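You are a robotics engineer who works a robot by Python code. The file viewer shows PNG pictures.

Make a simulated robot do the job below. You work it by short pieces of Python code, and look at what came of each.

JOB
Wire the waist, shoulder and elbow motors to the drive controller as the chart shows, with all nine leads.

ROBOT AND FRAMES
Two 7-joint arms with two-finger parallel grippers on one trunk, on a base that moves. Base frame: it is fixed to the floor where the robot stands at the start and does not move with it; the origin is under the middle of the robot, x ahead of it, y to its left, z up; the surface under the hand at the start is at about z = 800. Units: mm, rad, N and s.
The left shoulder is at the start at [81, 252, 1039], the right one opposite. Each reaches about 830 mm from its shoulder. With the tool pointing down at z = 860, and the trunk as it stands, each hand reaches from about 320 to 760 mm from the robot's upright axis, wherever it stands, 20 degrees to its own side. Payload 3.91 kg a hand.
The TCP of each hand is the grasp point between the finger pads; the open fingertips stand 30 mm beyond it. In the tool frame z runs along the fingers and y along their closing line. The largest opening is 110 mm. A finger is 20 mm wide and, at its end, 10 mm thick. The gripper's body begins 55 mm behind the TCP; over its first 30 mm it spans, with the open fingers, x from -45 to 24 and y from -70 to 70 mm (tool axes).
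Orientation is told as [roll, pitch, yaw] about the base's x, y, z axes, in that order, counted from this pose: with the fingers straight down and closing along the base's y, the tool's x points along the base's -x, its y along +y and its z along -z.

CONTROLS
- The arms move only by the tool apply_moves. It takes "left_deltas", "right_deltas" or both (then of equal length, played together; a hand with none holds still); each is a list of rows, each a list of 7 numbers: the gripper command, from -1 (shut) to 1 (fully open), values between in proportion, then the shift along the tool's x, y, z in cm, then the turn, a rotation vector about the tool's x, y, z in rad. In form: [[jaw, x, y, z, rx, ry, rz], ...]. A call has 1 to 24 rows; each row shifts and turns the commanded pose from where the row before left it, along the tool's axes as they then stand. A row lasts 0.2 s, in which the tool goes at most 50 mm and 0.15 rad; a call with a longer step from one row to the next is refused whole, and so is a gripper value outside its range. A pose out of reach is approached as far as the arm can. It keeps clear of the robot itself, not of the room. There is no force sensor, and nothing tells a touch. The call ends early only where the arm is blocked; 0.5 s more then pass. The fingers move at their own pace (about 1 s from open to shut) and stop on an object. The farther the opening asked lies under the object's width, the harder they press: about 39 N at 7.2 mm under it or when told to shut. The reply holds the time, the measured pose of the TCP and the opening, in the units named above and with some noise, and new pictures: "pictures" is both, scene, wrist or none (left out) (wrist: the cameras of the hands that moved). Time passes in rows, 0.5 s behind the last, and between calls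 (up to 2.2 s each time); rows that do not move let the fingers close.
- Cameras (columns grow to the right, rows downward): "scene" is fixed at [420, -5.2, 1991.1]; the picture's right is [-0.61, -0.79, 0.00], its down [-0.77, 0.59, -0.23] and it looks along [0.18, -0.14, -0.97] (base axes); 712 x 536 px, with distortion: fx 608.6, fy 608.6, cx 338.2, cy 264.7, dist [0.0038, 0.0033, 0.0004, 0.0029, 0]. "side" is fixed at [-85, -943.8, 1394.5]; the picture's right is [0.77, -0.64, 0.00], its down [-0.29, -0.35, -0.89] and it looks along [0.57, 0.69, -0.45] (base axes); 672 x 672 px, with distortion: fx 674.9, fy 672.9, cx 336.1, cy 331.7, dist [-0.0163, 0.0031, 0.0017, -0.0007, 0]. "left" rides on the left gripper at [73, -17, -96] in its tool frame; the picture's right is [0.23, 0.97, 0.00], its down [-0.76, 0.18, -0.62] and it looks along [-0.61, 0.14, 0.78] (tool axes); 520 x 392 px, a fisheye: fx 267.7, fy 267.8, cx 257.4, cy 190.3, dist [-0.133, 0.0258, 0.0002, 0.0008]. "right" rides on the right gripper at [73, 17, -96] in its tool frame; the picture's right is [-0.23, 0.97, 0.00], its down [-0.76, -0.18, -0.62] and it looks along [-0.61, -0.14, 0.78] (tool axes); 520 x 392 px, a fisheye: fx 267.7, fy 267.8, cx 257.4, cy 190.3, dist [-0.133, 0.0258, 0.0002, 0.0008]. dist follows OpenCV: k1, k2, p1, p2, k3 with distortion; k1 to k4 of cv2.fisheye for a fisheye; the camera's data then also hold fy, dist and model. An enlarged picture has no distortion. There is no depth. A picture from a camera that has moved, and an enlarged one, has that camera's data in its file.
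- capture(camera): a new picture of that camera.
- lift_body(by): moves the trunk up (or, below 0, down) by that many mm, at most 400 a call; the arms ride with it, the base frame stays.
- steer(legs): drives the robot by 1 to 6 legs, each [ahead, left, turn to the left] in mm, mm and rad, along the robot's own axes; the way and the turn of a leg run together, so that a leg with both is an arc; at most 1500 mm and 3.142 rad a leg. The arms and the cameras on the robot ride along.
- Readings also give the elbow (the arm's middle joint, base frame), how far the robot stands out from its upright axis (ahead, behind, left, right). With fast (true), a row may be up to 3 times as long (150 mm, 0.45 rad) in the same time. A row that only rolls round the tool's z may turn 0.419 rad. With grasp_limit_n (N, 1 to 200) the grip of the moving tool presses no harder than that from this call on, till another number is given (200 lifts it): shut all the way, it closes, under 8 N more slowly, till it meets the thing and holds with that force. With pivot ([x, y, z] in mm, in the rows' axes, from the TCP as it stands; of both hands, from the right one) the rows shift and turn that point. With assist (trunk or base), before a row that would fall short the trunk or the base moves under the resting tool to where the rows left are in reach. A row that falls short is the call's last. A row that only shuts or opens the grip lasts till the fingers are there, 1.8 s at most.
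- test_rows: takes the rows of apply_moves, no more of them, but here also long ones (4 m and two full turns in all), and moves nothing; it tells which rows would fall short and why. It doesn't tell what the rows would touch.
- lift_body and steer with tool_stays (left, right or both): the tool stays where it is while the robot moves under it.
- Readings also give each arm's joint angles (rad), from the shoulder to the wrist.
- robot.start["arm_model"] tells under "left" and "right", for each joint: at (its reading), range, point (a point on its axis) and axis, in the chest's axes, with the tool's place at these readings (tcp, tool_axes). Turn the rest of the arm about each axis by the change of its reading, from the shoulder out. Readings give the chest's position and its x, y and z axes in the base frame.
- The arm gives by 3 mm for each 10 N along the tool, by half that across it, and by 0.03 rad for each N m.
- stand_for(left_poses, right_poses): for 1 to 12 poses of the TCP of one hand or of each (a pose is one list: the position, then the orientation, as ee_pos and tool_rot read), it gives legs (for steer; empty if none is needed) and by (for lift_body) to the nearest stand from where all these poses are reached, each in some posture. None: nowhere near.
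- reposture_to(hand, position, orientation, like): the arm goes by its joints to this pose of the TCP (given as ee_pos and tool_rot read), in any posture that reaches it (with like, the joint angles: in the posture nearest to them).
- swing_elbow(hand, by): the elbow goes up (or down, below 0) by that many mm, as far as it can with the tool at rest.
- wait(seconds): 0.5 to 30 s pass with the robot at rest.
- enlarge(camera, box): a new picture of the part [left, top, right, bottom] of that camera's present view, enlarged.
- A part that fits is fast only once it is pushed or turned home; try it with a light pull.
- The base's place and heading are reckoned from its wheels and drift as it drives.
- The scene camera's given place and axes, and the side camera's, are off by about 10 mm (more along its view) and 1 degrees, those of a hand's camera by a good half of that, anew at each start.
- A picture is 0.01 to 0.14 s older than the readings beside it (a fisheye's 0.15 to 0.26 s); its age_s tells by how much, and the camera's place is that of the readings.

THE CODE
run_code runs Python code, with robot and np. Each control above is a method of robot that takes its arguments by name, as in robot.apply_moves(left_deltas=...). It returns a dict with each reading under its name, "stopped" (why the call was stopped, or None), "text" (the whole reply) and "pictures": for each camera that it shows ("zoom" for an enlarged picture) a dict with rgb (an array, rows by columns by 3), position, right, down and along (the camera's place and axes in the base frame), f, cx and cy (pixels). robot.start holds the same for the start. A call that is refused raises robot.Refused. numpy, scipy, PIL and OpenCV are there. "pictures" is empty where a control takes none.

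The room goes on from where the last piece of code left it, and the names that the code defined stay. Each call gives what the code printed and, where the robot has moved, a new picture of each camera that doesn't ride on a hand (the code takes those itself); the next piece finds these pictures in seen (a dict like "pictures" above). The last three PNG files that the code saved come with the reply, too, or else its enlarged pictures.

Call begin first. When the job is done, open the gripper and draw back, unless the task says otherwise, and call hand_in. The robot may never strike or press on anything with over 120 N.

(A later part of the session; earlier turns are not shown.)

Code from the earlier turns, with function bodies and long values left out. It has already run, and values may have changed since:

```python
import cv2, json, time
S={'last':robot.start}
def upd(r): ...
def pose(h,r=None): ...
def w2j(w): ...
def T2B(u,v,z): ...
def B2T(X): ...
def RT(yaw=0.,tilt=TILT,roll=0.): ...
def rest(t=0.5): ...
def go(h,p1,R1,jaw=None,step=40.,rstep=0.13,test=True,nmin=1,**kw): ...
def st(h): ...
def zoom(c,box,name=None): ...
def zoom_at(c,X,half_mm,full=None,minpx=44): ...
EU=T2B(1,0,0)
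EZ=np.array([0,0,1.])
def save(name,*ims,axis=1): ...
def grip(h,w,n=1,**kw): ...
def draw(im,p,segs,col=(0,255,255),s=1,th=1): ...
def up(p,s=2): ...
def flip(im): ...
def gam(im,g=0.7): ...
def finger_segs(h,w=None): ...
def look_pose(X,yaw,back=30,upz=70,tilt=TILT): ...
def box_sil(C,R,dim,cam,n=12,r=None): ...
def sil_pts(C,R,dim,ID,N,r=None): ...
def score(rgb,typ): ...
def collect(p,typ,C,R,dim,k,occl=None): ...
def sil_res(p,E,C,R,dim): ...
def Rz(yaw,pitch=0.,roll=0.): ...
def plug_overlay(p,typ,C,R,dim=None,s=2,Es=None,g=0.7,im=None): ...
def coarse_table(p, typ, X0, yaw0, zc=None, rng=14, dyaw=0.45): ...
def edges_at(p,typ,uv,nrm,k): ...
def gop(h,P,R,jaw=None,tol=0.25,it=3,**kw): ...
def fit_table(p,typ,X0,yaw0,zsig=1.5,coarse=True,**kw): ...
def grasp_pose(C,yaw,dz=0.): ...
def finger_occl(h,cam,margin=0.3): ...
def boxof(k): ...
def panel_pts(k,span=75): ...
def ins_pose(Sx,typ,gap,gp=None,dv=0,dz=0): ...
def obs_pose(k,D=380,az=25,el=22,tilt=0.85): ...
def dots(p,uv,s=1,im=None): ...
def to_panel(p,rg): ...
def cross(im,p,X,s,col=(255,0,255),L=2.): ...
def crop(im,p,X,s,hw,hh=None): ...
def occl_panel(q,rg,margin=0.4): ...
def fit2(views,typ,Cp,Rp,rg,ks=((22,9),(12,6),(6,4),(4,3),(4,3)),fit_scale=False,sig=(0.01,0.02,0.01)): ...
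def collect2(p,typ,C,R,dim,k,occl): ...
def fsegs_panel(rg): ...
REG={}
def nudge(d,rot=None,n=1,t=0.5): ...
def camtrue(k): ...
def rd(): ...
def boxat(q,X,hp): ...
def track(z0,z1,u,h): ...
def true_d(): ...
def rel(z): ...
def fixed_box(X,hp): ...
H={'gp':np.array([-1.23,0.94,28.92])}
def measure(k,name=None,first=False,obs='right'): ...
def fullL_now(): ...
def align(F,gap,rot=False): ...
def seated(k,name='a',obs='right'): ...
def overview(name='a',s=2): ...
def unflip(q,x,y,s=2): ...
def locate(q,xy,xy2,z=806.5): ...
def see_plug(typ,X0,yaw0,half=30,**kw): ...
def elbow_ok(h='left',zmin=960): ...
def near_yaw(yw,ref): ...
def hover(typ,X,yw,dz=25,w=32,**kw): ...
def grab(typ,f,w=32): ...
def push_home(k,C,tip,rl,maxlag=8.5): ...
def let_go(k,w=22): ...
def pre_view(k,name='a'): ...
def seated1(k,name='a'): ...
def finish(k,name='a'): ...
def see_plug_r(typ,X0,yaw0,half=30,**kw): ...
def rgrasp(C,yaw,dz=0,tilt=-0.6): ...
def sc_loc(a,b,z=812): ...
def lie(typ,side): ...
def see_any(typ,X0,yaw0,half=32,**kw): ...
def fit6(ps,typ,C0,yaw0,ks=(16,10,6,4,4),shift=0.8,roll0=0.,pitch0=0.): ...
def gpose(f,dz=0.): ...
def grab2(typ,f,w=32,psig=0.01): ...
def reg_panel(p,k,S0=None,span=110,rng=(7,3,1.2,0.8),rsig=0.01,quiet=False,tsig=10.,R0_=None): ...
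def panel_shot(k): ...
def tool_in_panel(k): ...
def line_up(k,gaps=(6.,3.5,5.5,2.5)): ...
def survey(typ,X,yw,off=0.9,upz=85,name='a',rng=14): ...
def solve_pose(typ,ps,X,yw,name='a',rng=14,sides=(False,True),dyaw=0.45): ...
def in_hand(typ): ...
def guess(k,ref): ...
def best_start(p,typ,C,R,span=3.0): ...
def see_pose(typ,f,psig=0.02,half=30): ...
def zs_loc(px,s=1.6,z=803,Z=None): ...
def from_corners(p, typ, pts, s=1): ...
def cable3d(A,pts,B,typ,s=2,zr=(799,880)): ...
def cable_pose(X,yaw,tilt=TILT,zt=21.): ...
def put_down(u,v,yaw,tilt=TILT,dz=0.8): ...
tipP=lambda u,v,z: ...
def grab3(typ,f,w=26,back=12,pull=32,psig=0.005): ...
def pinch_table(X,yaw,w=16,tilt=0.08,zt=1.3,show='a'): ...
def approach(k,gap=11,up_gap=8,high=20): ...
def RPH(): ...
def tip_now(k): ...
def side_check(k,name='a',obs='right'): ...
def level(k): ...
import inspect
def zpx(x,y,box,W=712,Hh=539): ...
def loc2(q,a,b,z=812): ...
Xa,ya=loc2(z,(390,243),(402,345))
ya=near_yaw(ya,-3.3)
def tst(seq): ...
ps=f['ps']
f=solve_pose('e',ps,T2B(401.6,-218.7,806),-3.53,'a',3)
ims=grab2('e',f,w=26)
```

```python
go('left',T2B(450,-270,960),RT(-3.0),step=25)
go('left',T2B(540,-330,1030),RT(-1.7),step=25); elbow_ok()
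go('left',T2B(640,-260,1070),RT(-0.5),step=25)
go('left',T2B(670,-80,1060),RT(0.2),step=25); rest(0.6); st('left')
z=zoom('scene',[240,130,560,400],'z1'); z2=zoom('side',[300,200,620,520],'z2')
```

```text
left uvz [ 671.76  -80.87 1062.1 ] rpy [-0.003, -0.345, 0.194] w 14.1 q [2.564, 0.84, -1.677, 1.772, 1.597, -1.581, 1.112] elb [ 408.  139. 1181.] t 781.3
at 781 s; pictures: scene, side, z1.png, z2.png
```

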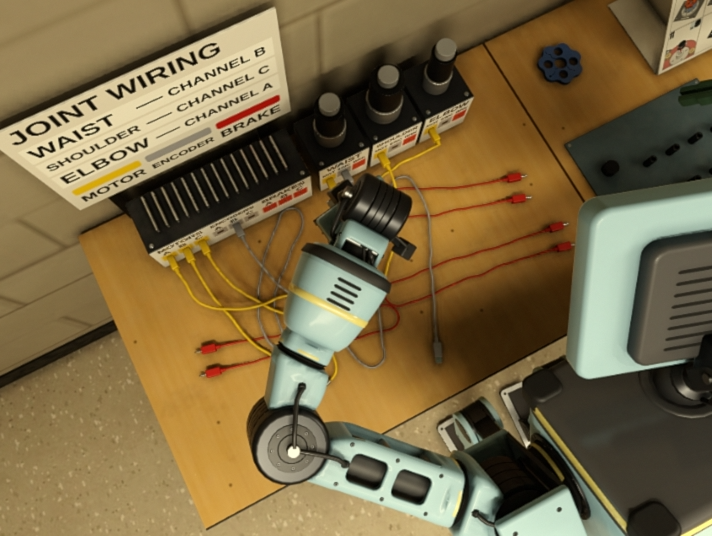

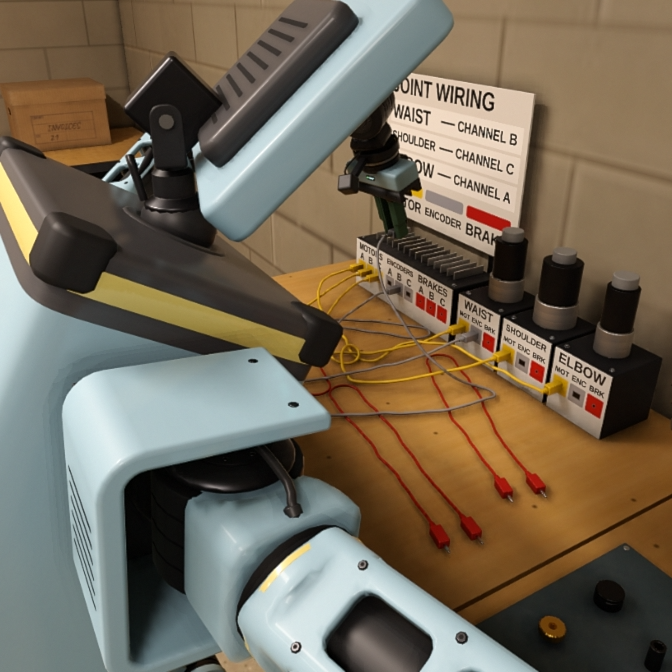

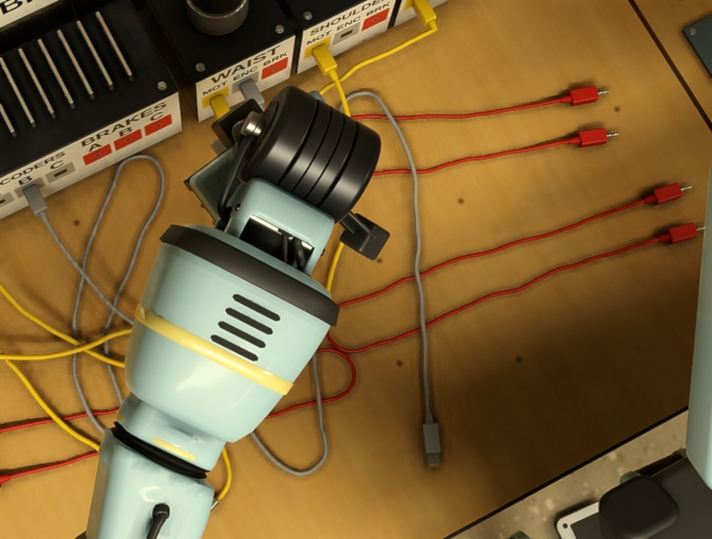

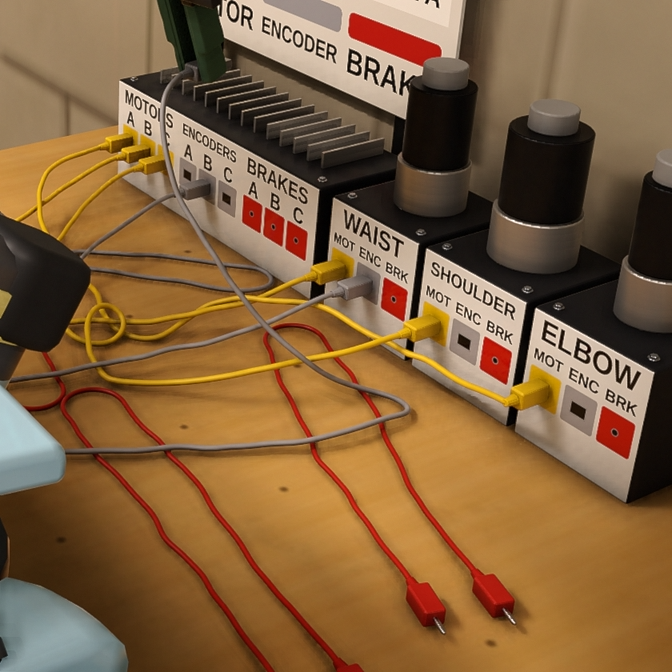

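```python
guess('eC','eB'); a=B2T(REG['left','eC']); guess('eC','mS'); print(a,B2T(REG['left','eC']))
go('left',T2B(690,60,1000),RT(0.1),step=25)
approach('eC',9); print(B2T(REG['left','eC'])); g=pre_view('eC','a')
```

```text
[805.05  48.66 849.03] [808.05  51.76 845.33]
panel eC [805.27  49.4  848.36] rot [-0.01, 0.0, 0.007] n 111 med 0.045 sd [0.06 0.03 0.05]
left uvz [755.57  49.09 875.7 ] rpy [-0.007, -0.349, 0.011] w 14.1 q [2.19, 0.941, -1.775, 1.414, 1.473, -1.126, 0.52] elb [ 407.  161. 1092.] t 788.0
[805.27  49.4  848.36]
tip [-9.89  0.46 -0.56] 115 0.042
in hand [-1.6   0.96 28.81] shift [ 0.61  0.01 -0.39] pitch 0.019 n 33 med 0.29
at 788 s; pictures: scene, side, a.png
```

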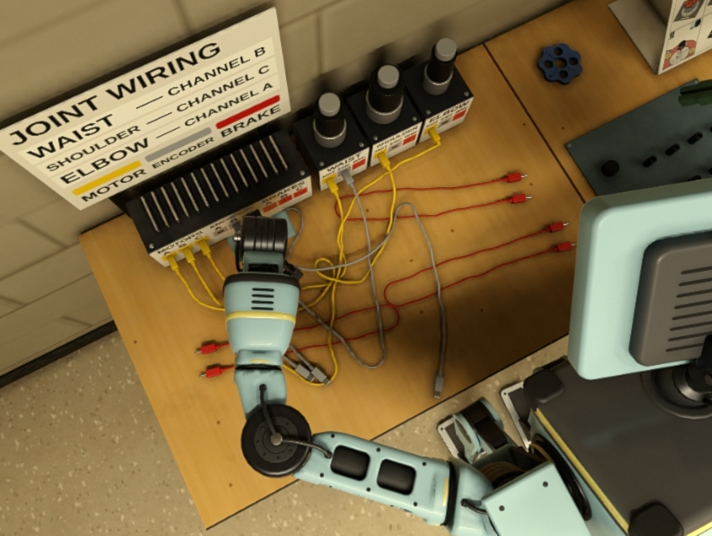

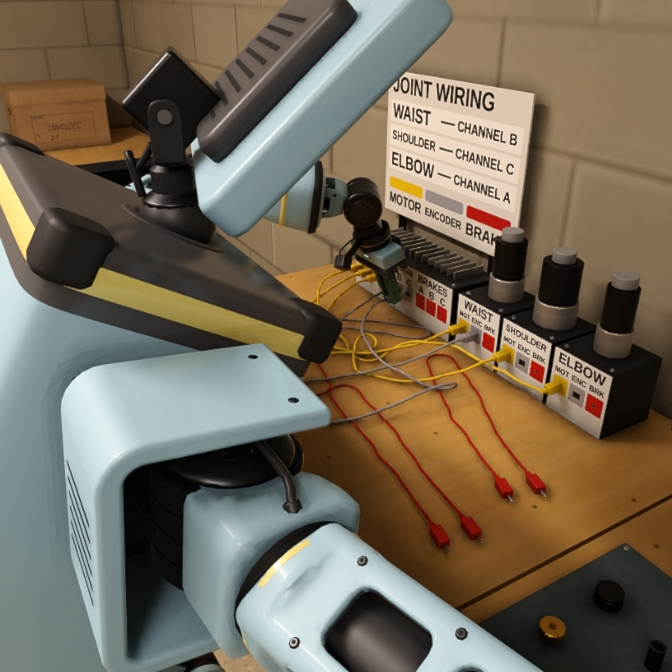

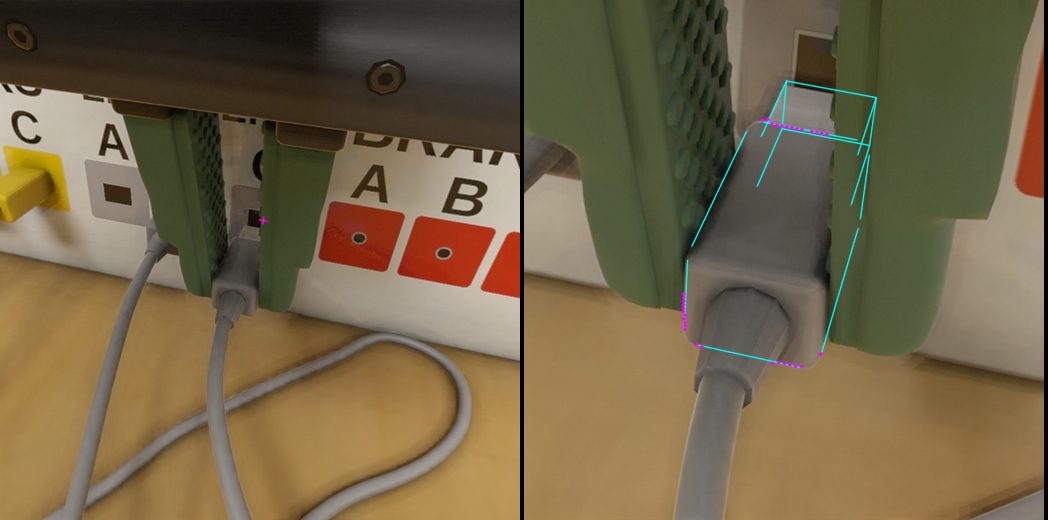

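```python
H['gp']=(H['gp']+g)/2; H['pitch']=0.015
level('eC'); ok=finish('eC','a')
```

```text
tip [-2.63 -0.12 -0.32] aim [-2.53 -0.02 -0.06] spread [0.42 0.37 0.43] 119 sd [0.05 0.03 0.04]
  push C [-25.39  -0.01  -0.24] in 2.4 lag 0.6 pitch -0.361
  push C [-23.63   0.23  -0.28] in 4.2 lag 2.3 pitch -0.361
  push C [-20.34   0.25  -0.16] in 7.5 lag 2.5 pitch -0.359
  push C [-19.02   0.3   -0.03] in 8.8 lag 4.7 pitch -0.354
  push C [-15.31   0.28  -0.01] in 12.5 lag 4.5 pitch -0.354
  push C [-13.94   0.27   0.07] in 13.9 lag 6.6 pitch -0.347
  push C [-13.91   0.26   0.18] in 13.9 lag 8.6 pitch -0.34
  light pull C [-14.12   0.18  -0.41] -0.37
home: True
seated eC [-14.52  -0.79  -0.02] [-0.032, 0.003, -0.052] 50
at 808 s; pictures: scene, side, a.png
```

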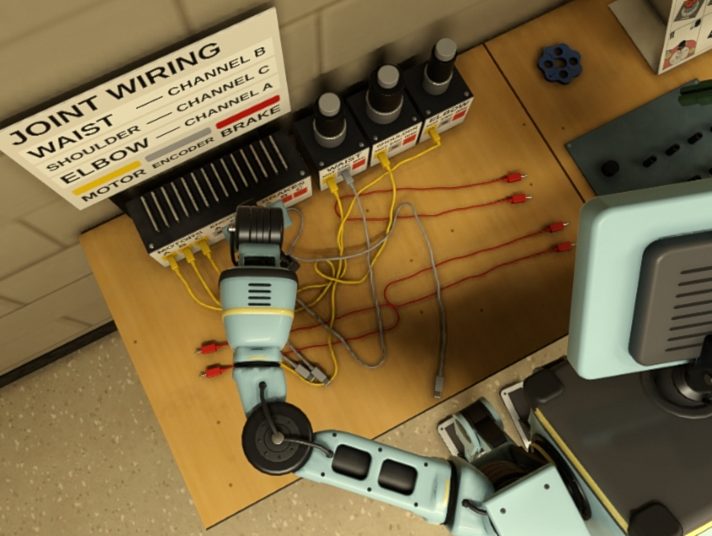

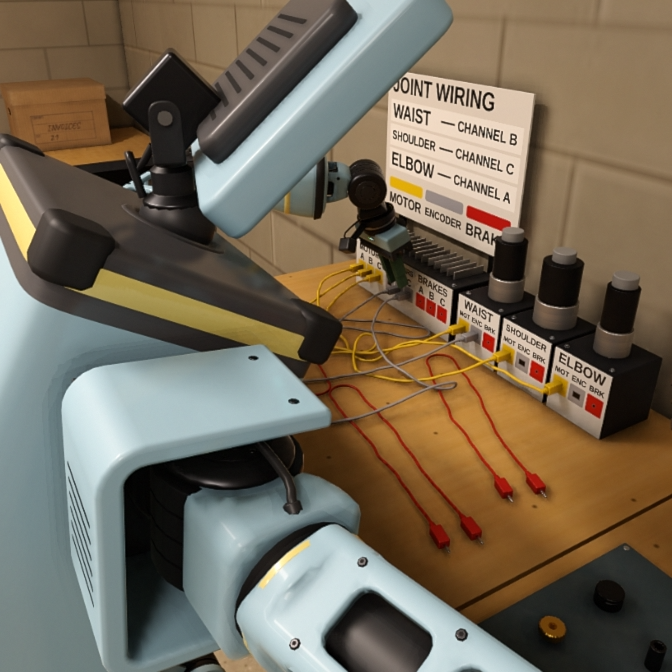

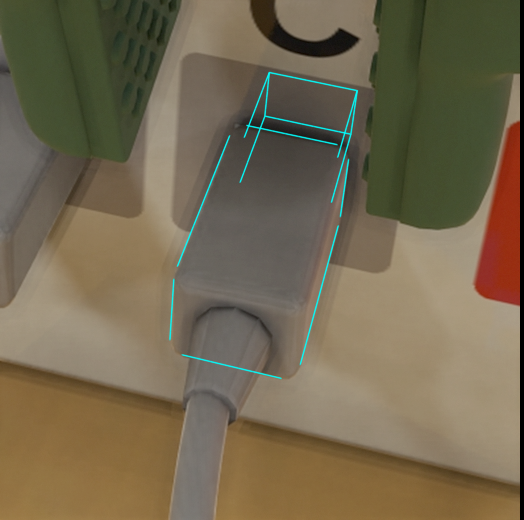

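```python
p,R=pose('left'); go('left',p+EZ*80-EU*30,R,step=30)
go('left',T2B(620,60,1020),RT(-0.6),jaw=w2j(60)); rest(0.5)
z=zoom('scene',[400,345,480,415],'z1')
```

```text
at 811 s; pictures: scene, side, z1.png
```

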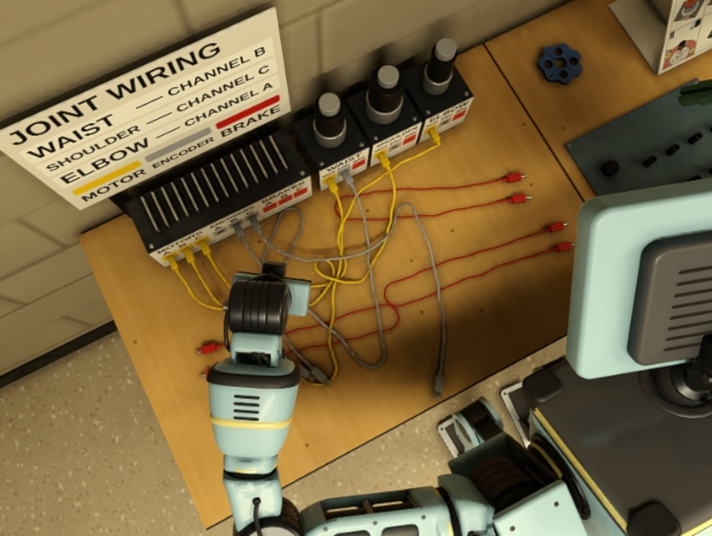

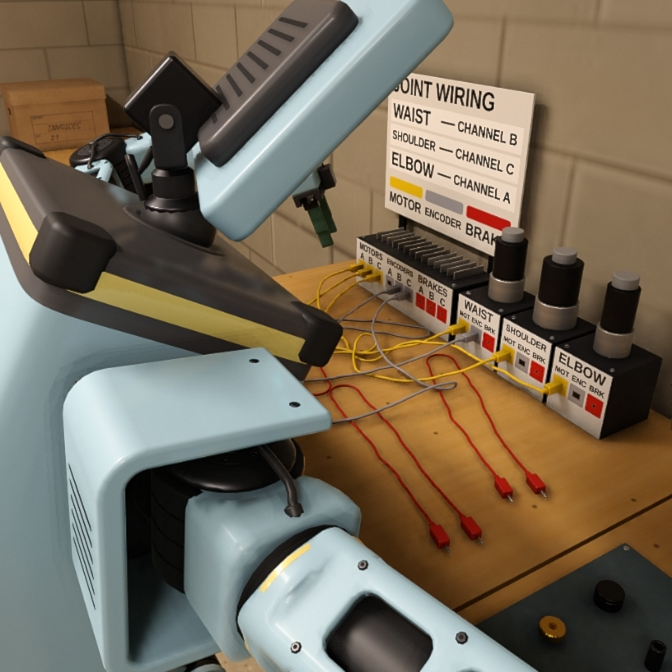

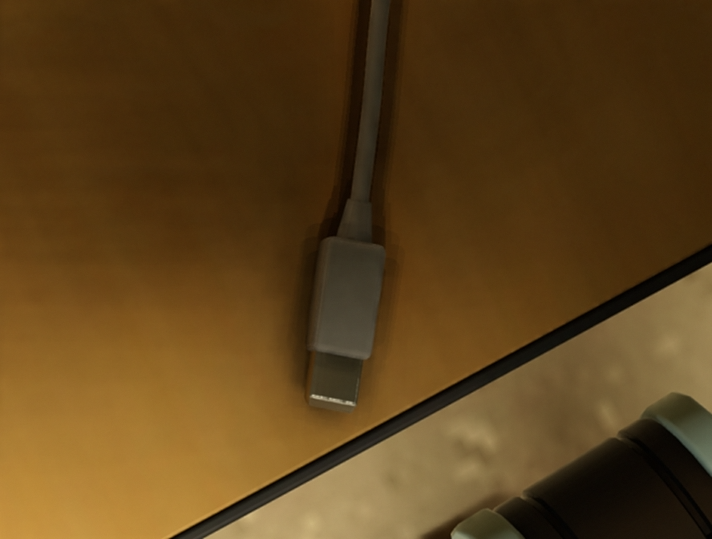

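```python
Xb,yb=loc2(z,(347,297),(334,398)); yb=near_yaw(yb,-3.4); print(B2T(Xb),yb)
tst([(T2B(520,-100,980),RT(-1.8)),(T2B(450,-150,940),RT(-2.6)),look_pose(Xb,yb+0.8,0,85),look_pose(Xb,yb,0,75),look_pose(Xb,yb,10,33)])
```

```text
[ 357.26 -124.88  806.  ] -3.7918918890982964
6 left hand would fall short: row 4, 5, 6 (row 4: joint 4 at its end (1 is at the shoulder); short by 26.0 mm and 0.087 rad; the last pose is in reach with the trunk moved by 50.0 mm; with assist the robot looks for a place from which the rows are in reach)
at 811 s; pictures: scene, side
```

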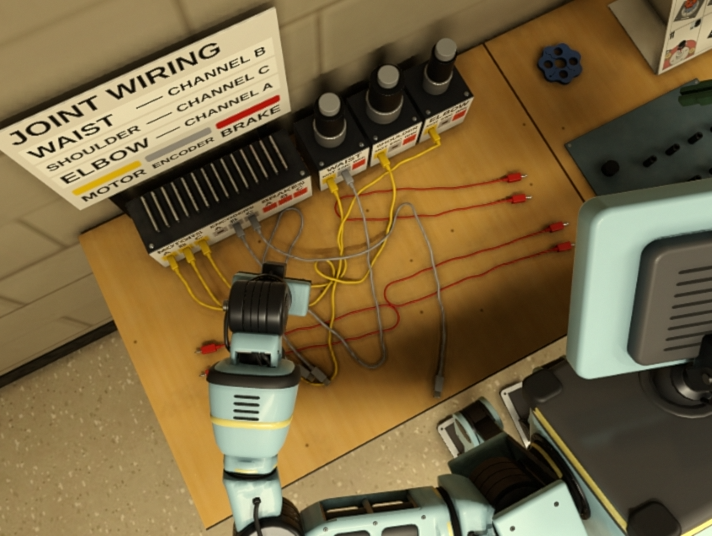

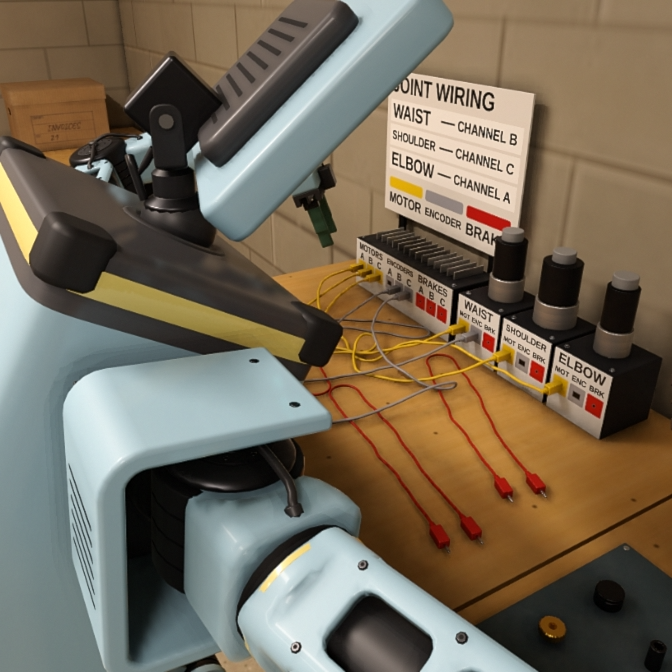

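```python
upd(robot.lift_body(by=100)); st('left'); st('right'); print({k:v for k,v in S['last'].items() if 'chest' in k})
tst([(T2B(520,-100,980),RT(-1.8)),(T2B(450,-150,940),RT(-2.6)),look_pose(Xb,yb+0.8,0,85),look_pose(Xb,yb,0,75),look_pose(Xb,yb,10,33)])
```

```text
left uvz [ 621.18   60.99 1118.7 ] rpy [-0.002, -0.347, -0.6] w 59.9 q [1.676, 1.166, -0.857, 1.726, 1.559, -1.695, -0.079] elb [ 316.  204. 1156.] t 812.6
right uvz [ 591.9 -700.9 1161. ] rpy [0.004, -0.695, 0.807] w 5.8 q [1.407, 1.267, -0.517, 1.932, 1.747, -1.436, -0.183] elb [ 274. -912. 1147.] t 812.6
{'chest position': [83.1, -363.4, 1190.6], 'chest axes': [[0.9143, -0.1579, -0.3729], [0.1701, 0.9854, -0.0001], [0.3675, -0.0634, 0.9279]]}
6 every row is in reach
at 813 s; pictures: scene, side
```

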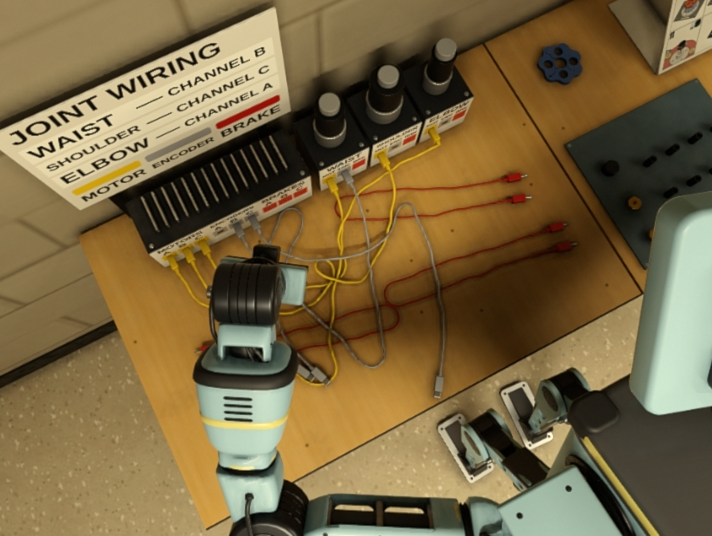

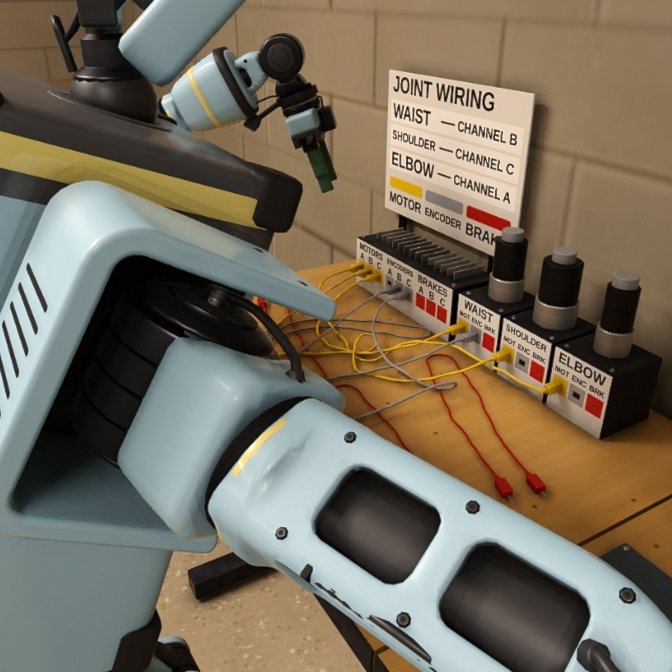

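```python
go('left',T2B(520,-100,980),RT(-1.8)); go('left',T2B(450,-150,940),RT(-2.6)); elbow_ok()
f=survey('e',Xb+EU*2,yb,off=0.8,upz=85,name='a',rng=4); st('left')
```

```text
flat ypr [-3.786, 0.002, 0.088] [[357.7, -128.8, 804.2], [353.2, -126.1, 796.9]] err 0.71 n 96
side ypr [-3.785, 0.034, 0.038] [[361.0, -127.2, 809.8], [357.2, -126.2, 811.4]] err 0.94 n 95
left uvz [ 360.94 -123.28  872.6 ] rpy [0.002, -0.351, 2.493] w 69.6 q [1.426, 0.866, -1.527, 2.388, 1.349, -1.798, -2.246] elb [ 369.  143. 1065.] t 820.9
at 821 s; pictures: scene, side, a.png
```

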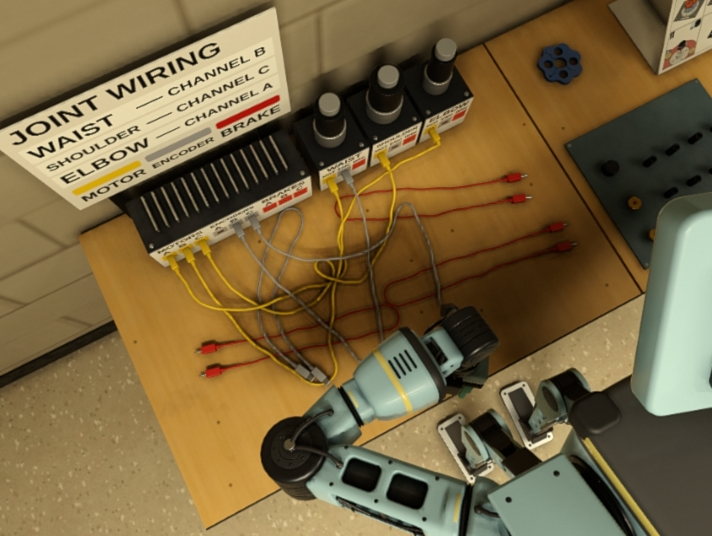

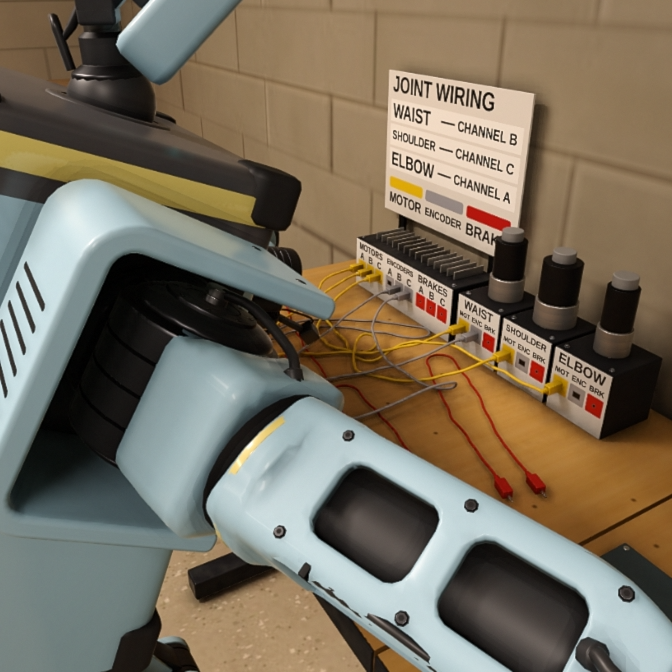

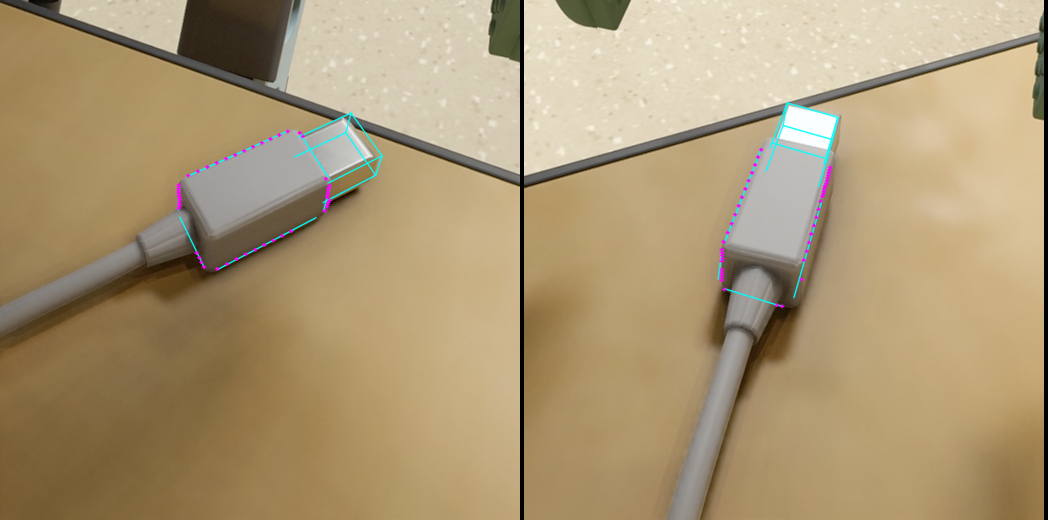

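```python
ps=f['ps']
A=flip(ps[0]['rgb'])[90:300,150:400]; B=flip(ps[1]['rgb'])[90:340,150:360]
save('a',cv2.resize(A,None,fx=4,fy=4,interpolation=cv2.INTER_CUBIC)); save('b',cv2.resize(B,None,fx=4,fy=4,interpolation=cv2.INTER_CUBIC))
```

```text
at 821 s; pictures: a.png, b.png
```

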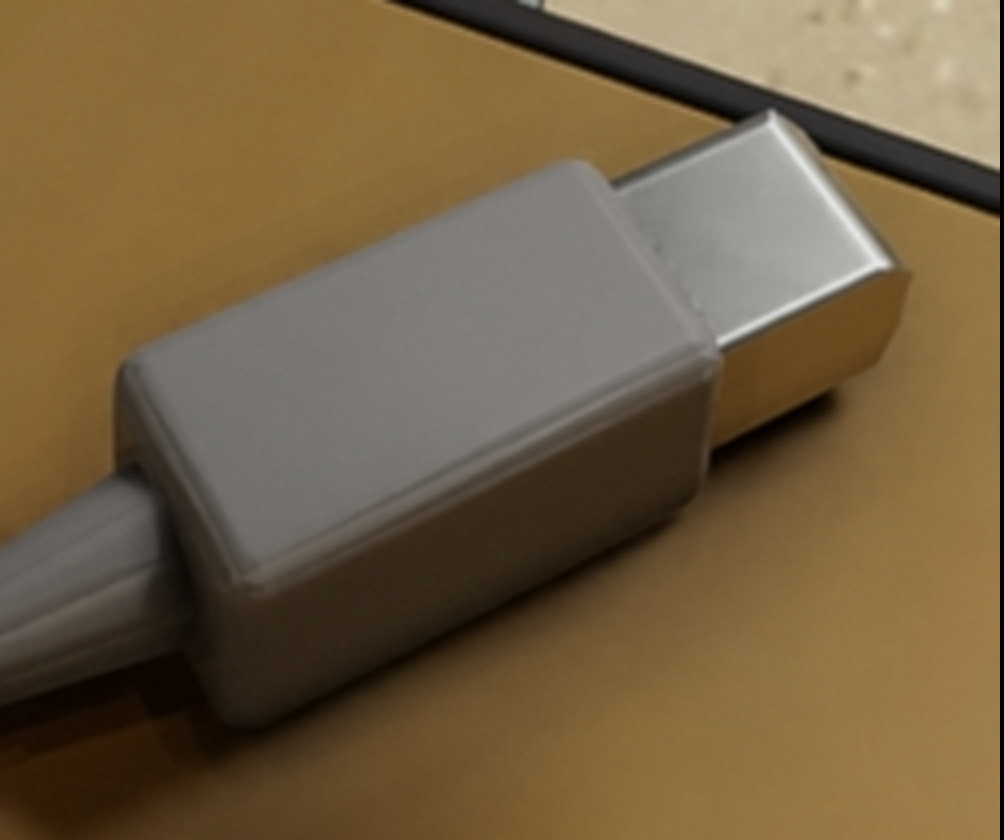

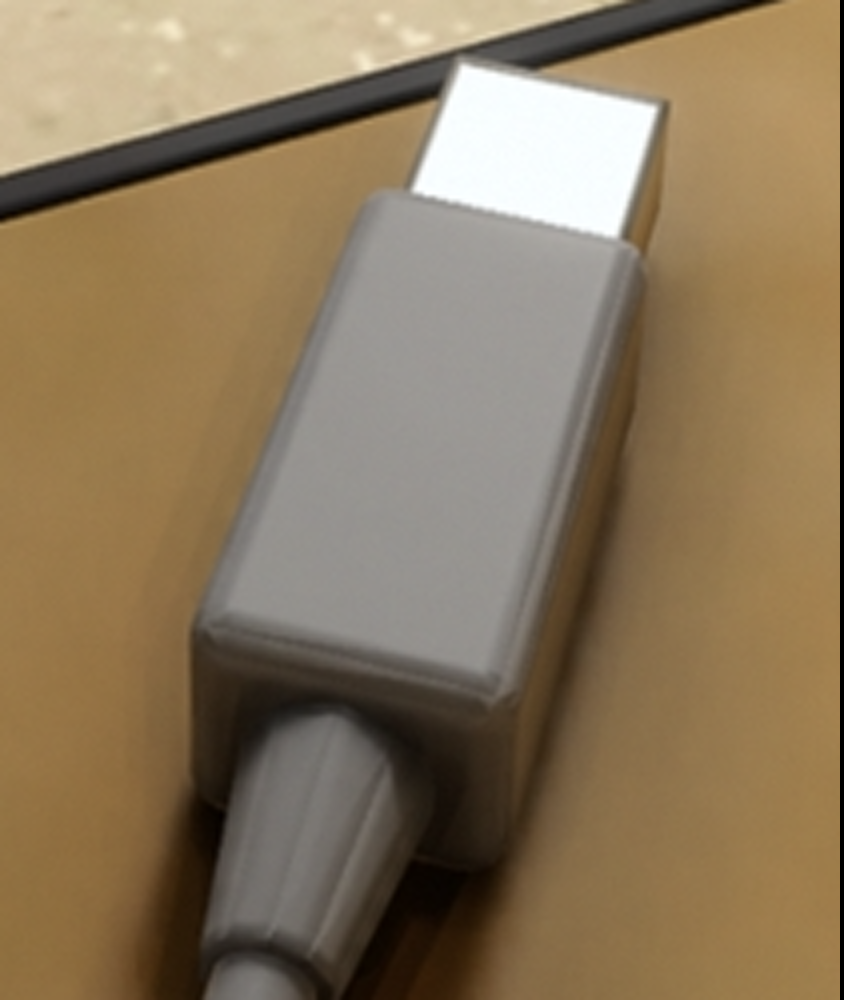

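```python
lie('e',False)
cA=[(122,362),(242,590),(574,152),(724,356)]; cB=[(196,630),(514,703),(372,187),(645,248)]
fa=from_corners(ps[0],'e',[(150+x/4-0.375,90+y/4-0.375) for x,y in cA]); fb=from_corners(ps[1],'e',[(150+x/4-0.375,90+y/4-0.375) for x,y in cB])
print(B2T(fa['C']),fa['yaw']-2*np.pi,B2T(fb['C']),fb['yaw']-2*np.pi)
f=dict(C=(fa['C']+fb['C'])/2,yaw=near_yaw((fa['yaw']+fb['yaw'])/2,-3.7),pitch=0.,roll=0.)
go('left',*gpose(f,14),jaw=w2j(34),step=25); elbow_ok(); rest(0.6)
p_=rel(zoom_at('left',f['C'],30,fullL_now())); im0=flip(plug_overlay(p_,'e',f['C'],Rz(f['yaw']),s=1,g=0.8))
f1=see_pose('e',f,0.01); save('a',im0,f1['im'])
```

```text
length 26.5 width 13.9
length 26.1 width 14.1
[ 358.85 -128.27  805.9 ] -3.7874195483639035 [ 359.28 -127.7   805.9 ] -3.7873243981064393
plug [ 359.56 -129.98  805.8 ] ypr [-3.748, -0.002, -0.0] med 0.78 n 41
at 822 s; pictures: scene, side, a.png
```

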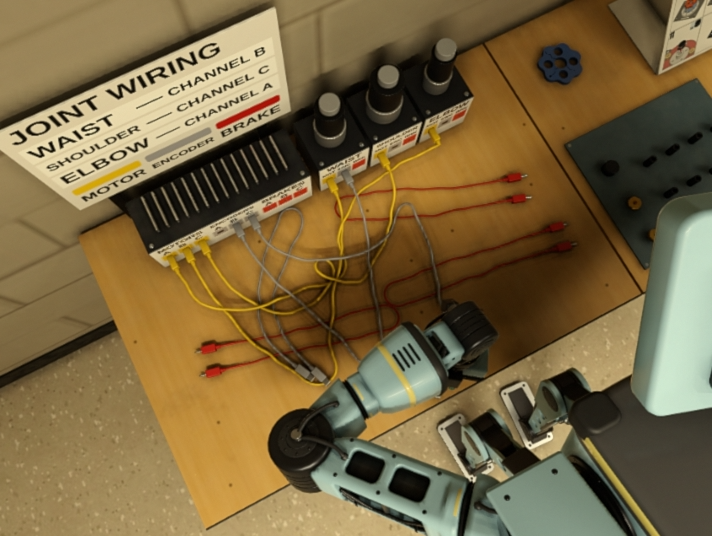

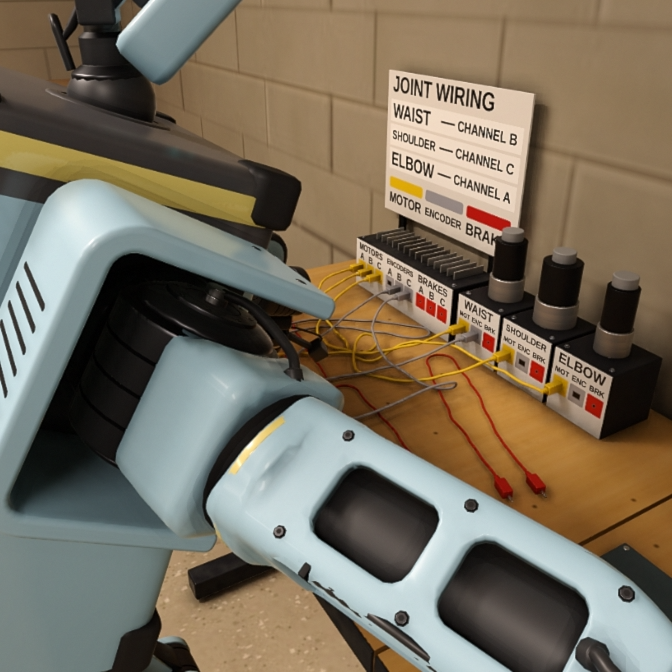

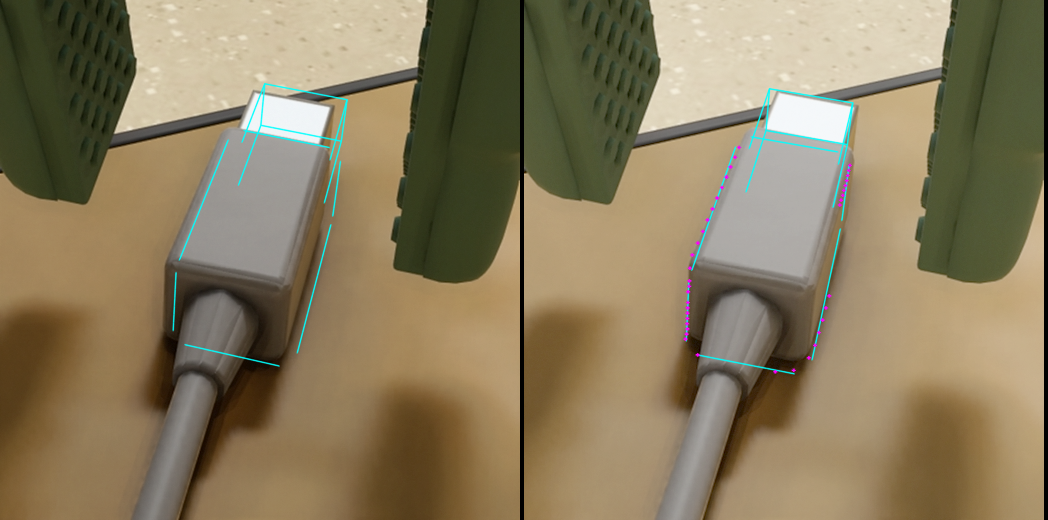

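```python
Rf=Rz(f['yaw']); f['C']=f['C']+Rf[:,1]*1.0
go('left',*gpose(f,0),step=6); rest(0.6)
p_=rel(zoom_at('left',f['C'],30,fullL_now())); im0=flip(plug_overlay(p_,'e',f['C'],Rz(f['yaw']),s=1,g=0.8))
p,R=pose('left'); g=R.T@(f['C']-p); print(g)
grip('left',0); rest(0.5); print(S['last']['left_width'])
H['gp']=np.array([g[0],0.9,g[2]]); nudge(EZ*25+EU*5,n=2,t=0.6); g,im=in_hand('e'); save('a',im0,im)
```

```text
[-0.92  1.5  28.35]
13.6
in hand [-1.66  0.95 28.31] shift [ 0.68 -0.    0.29] pitch -0.002 n 22 med 0.06
at 826 s; pictures: scene, side, a.png
```

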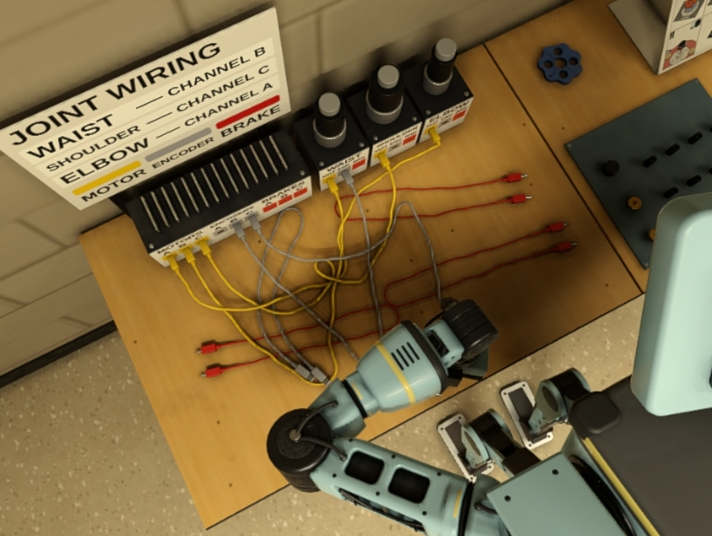

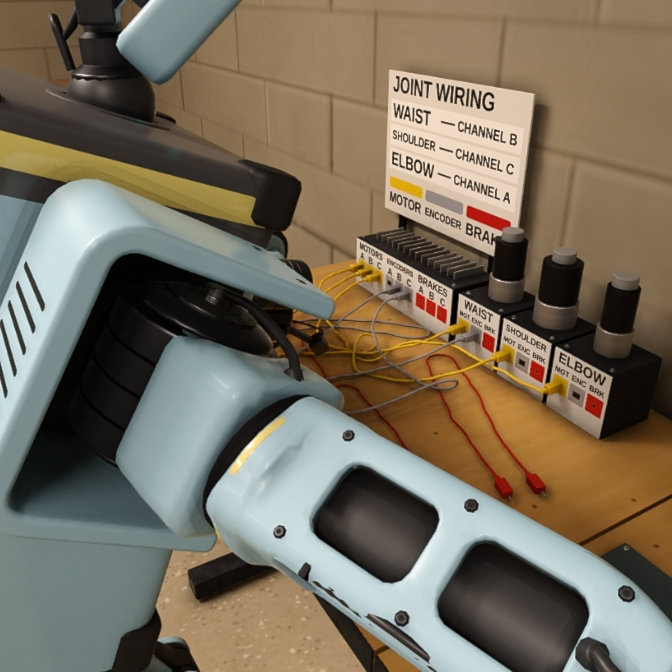

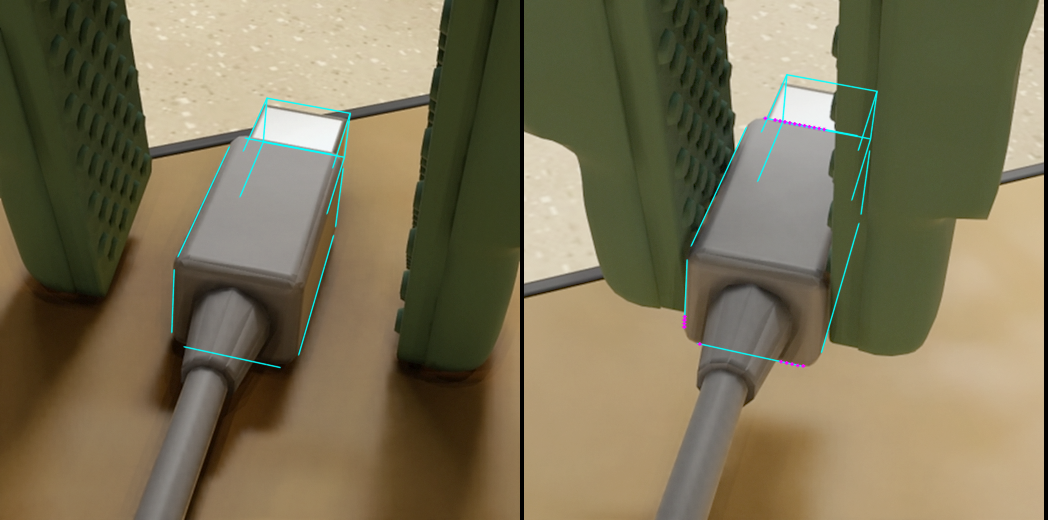

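```python
H['gp']=g; H['pitch']=0.01
go('left',T2B(400,-200,940),RT(-3.2),step=25)
go('left',T2B(430,-400,980),RT(-2.2),step=25); elbow_ok()
go('left',T2B(560,-450,990),RT(-1.1),step=25); rest(0.5)
z=zoom('scene',[240,130,560,400],'z1')
go('left',T2B(680,-340,970),RT(-0.2),step=25); rest(0.5); st('left')
z2=zoom('side',[300,200,620,520],'z2')
```

```text
left uvz [ 679.04 -339.3   973.8 ] rpy [0.001, -0.349, -0.207] w 13.6 q [1.682, 0.209, -1.297, 1.489, 0.993, -1.567, 0.983] elb [ 483.  -50. 1104.] t 835.4
at 835 s; pictures: scene, side, z1.png, z2.png
```

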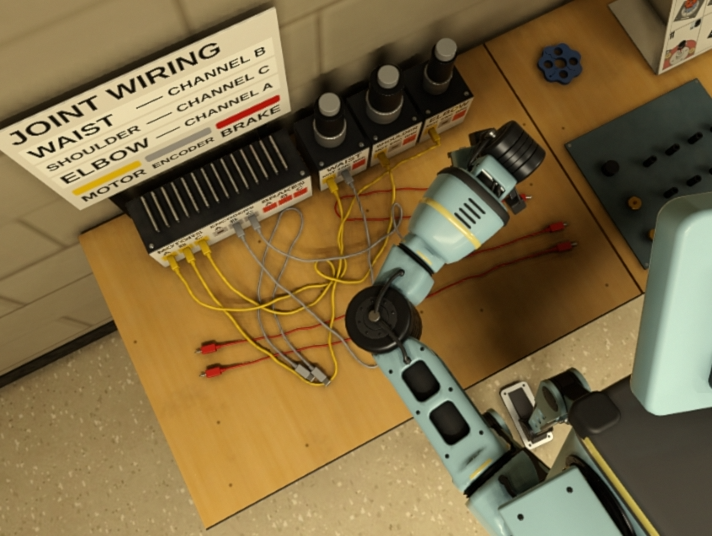

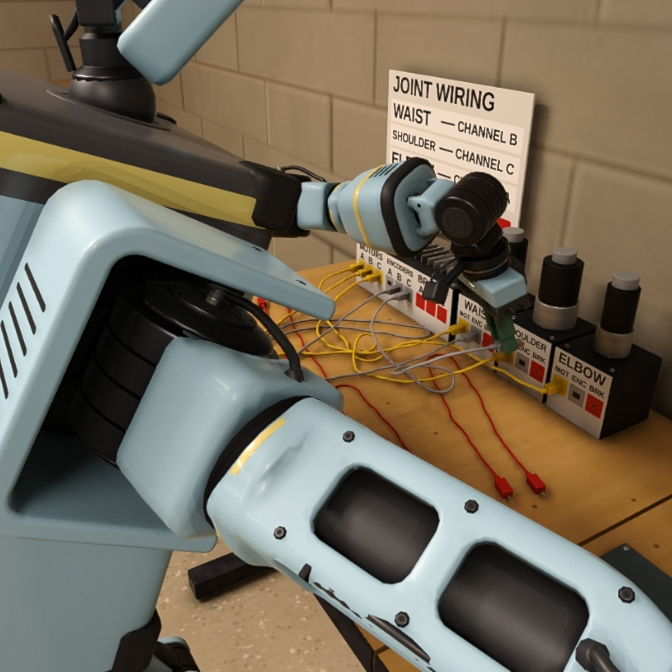

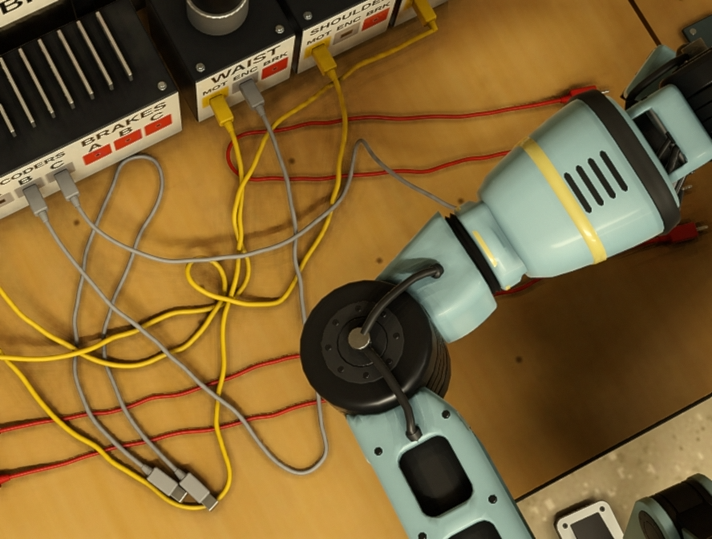

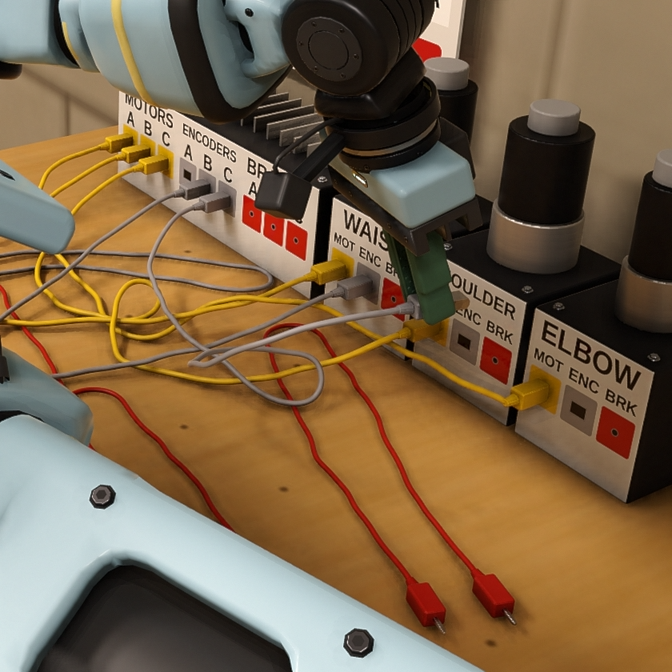

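```python
guess('eS','mS'); approach('eS',8,up_gap=5); g=pre_view('eS','a')
z2=zoom('side',[380,280,580,480],'z2')
```

```text
panel eS [ 808.05 -267.88  847.77] rot [-0.006, 0.008, 0.012] n 36 med 0.014 sd [0.13 0.05 0.11]
left uvz [ 762.24 -268.71  875.2 ] rpy [0.003, -0.345, 0.011] w 13.6 q [1.578, 0.195, -1.318, 1.091, 0.901, -1.333, 0.899] elb [ 472.  -62. 1070.] t 840.7
tip [-8.22 -0.36  0.38] 32 0.011
in hand [-1.18  0.96 27.71] shift [-0.66  0.01  0.4 ] pitch 0.031 n 33 med 0.18
at 841 s; pictures: scene, side, a.png, z2.png
```

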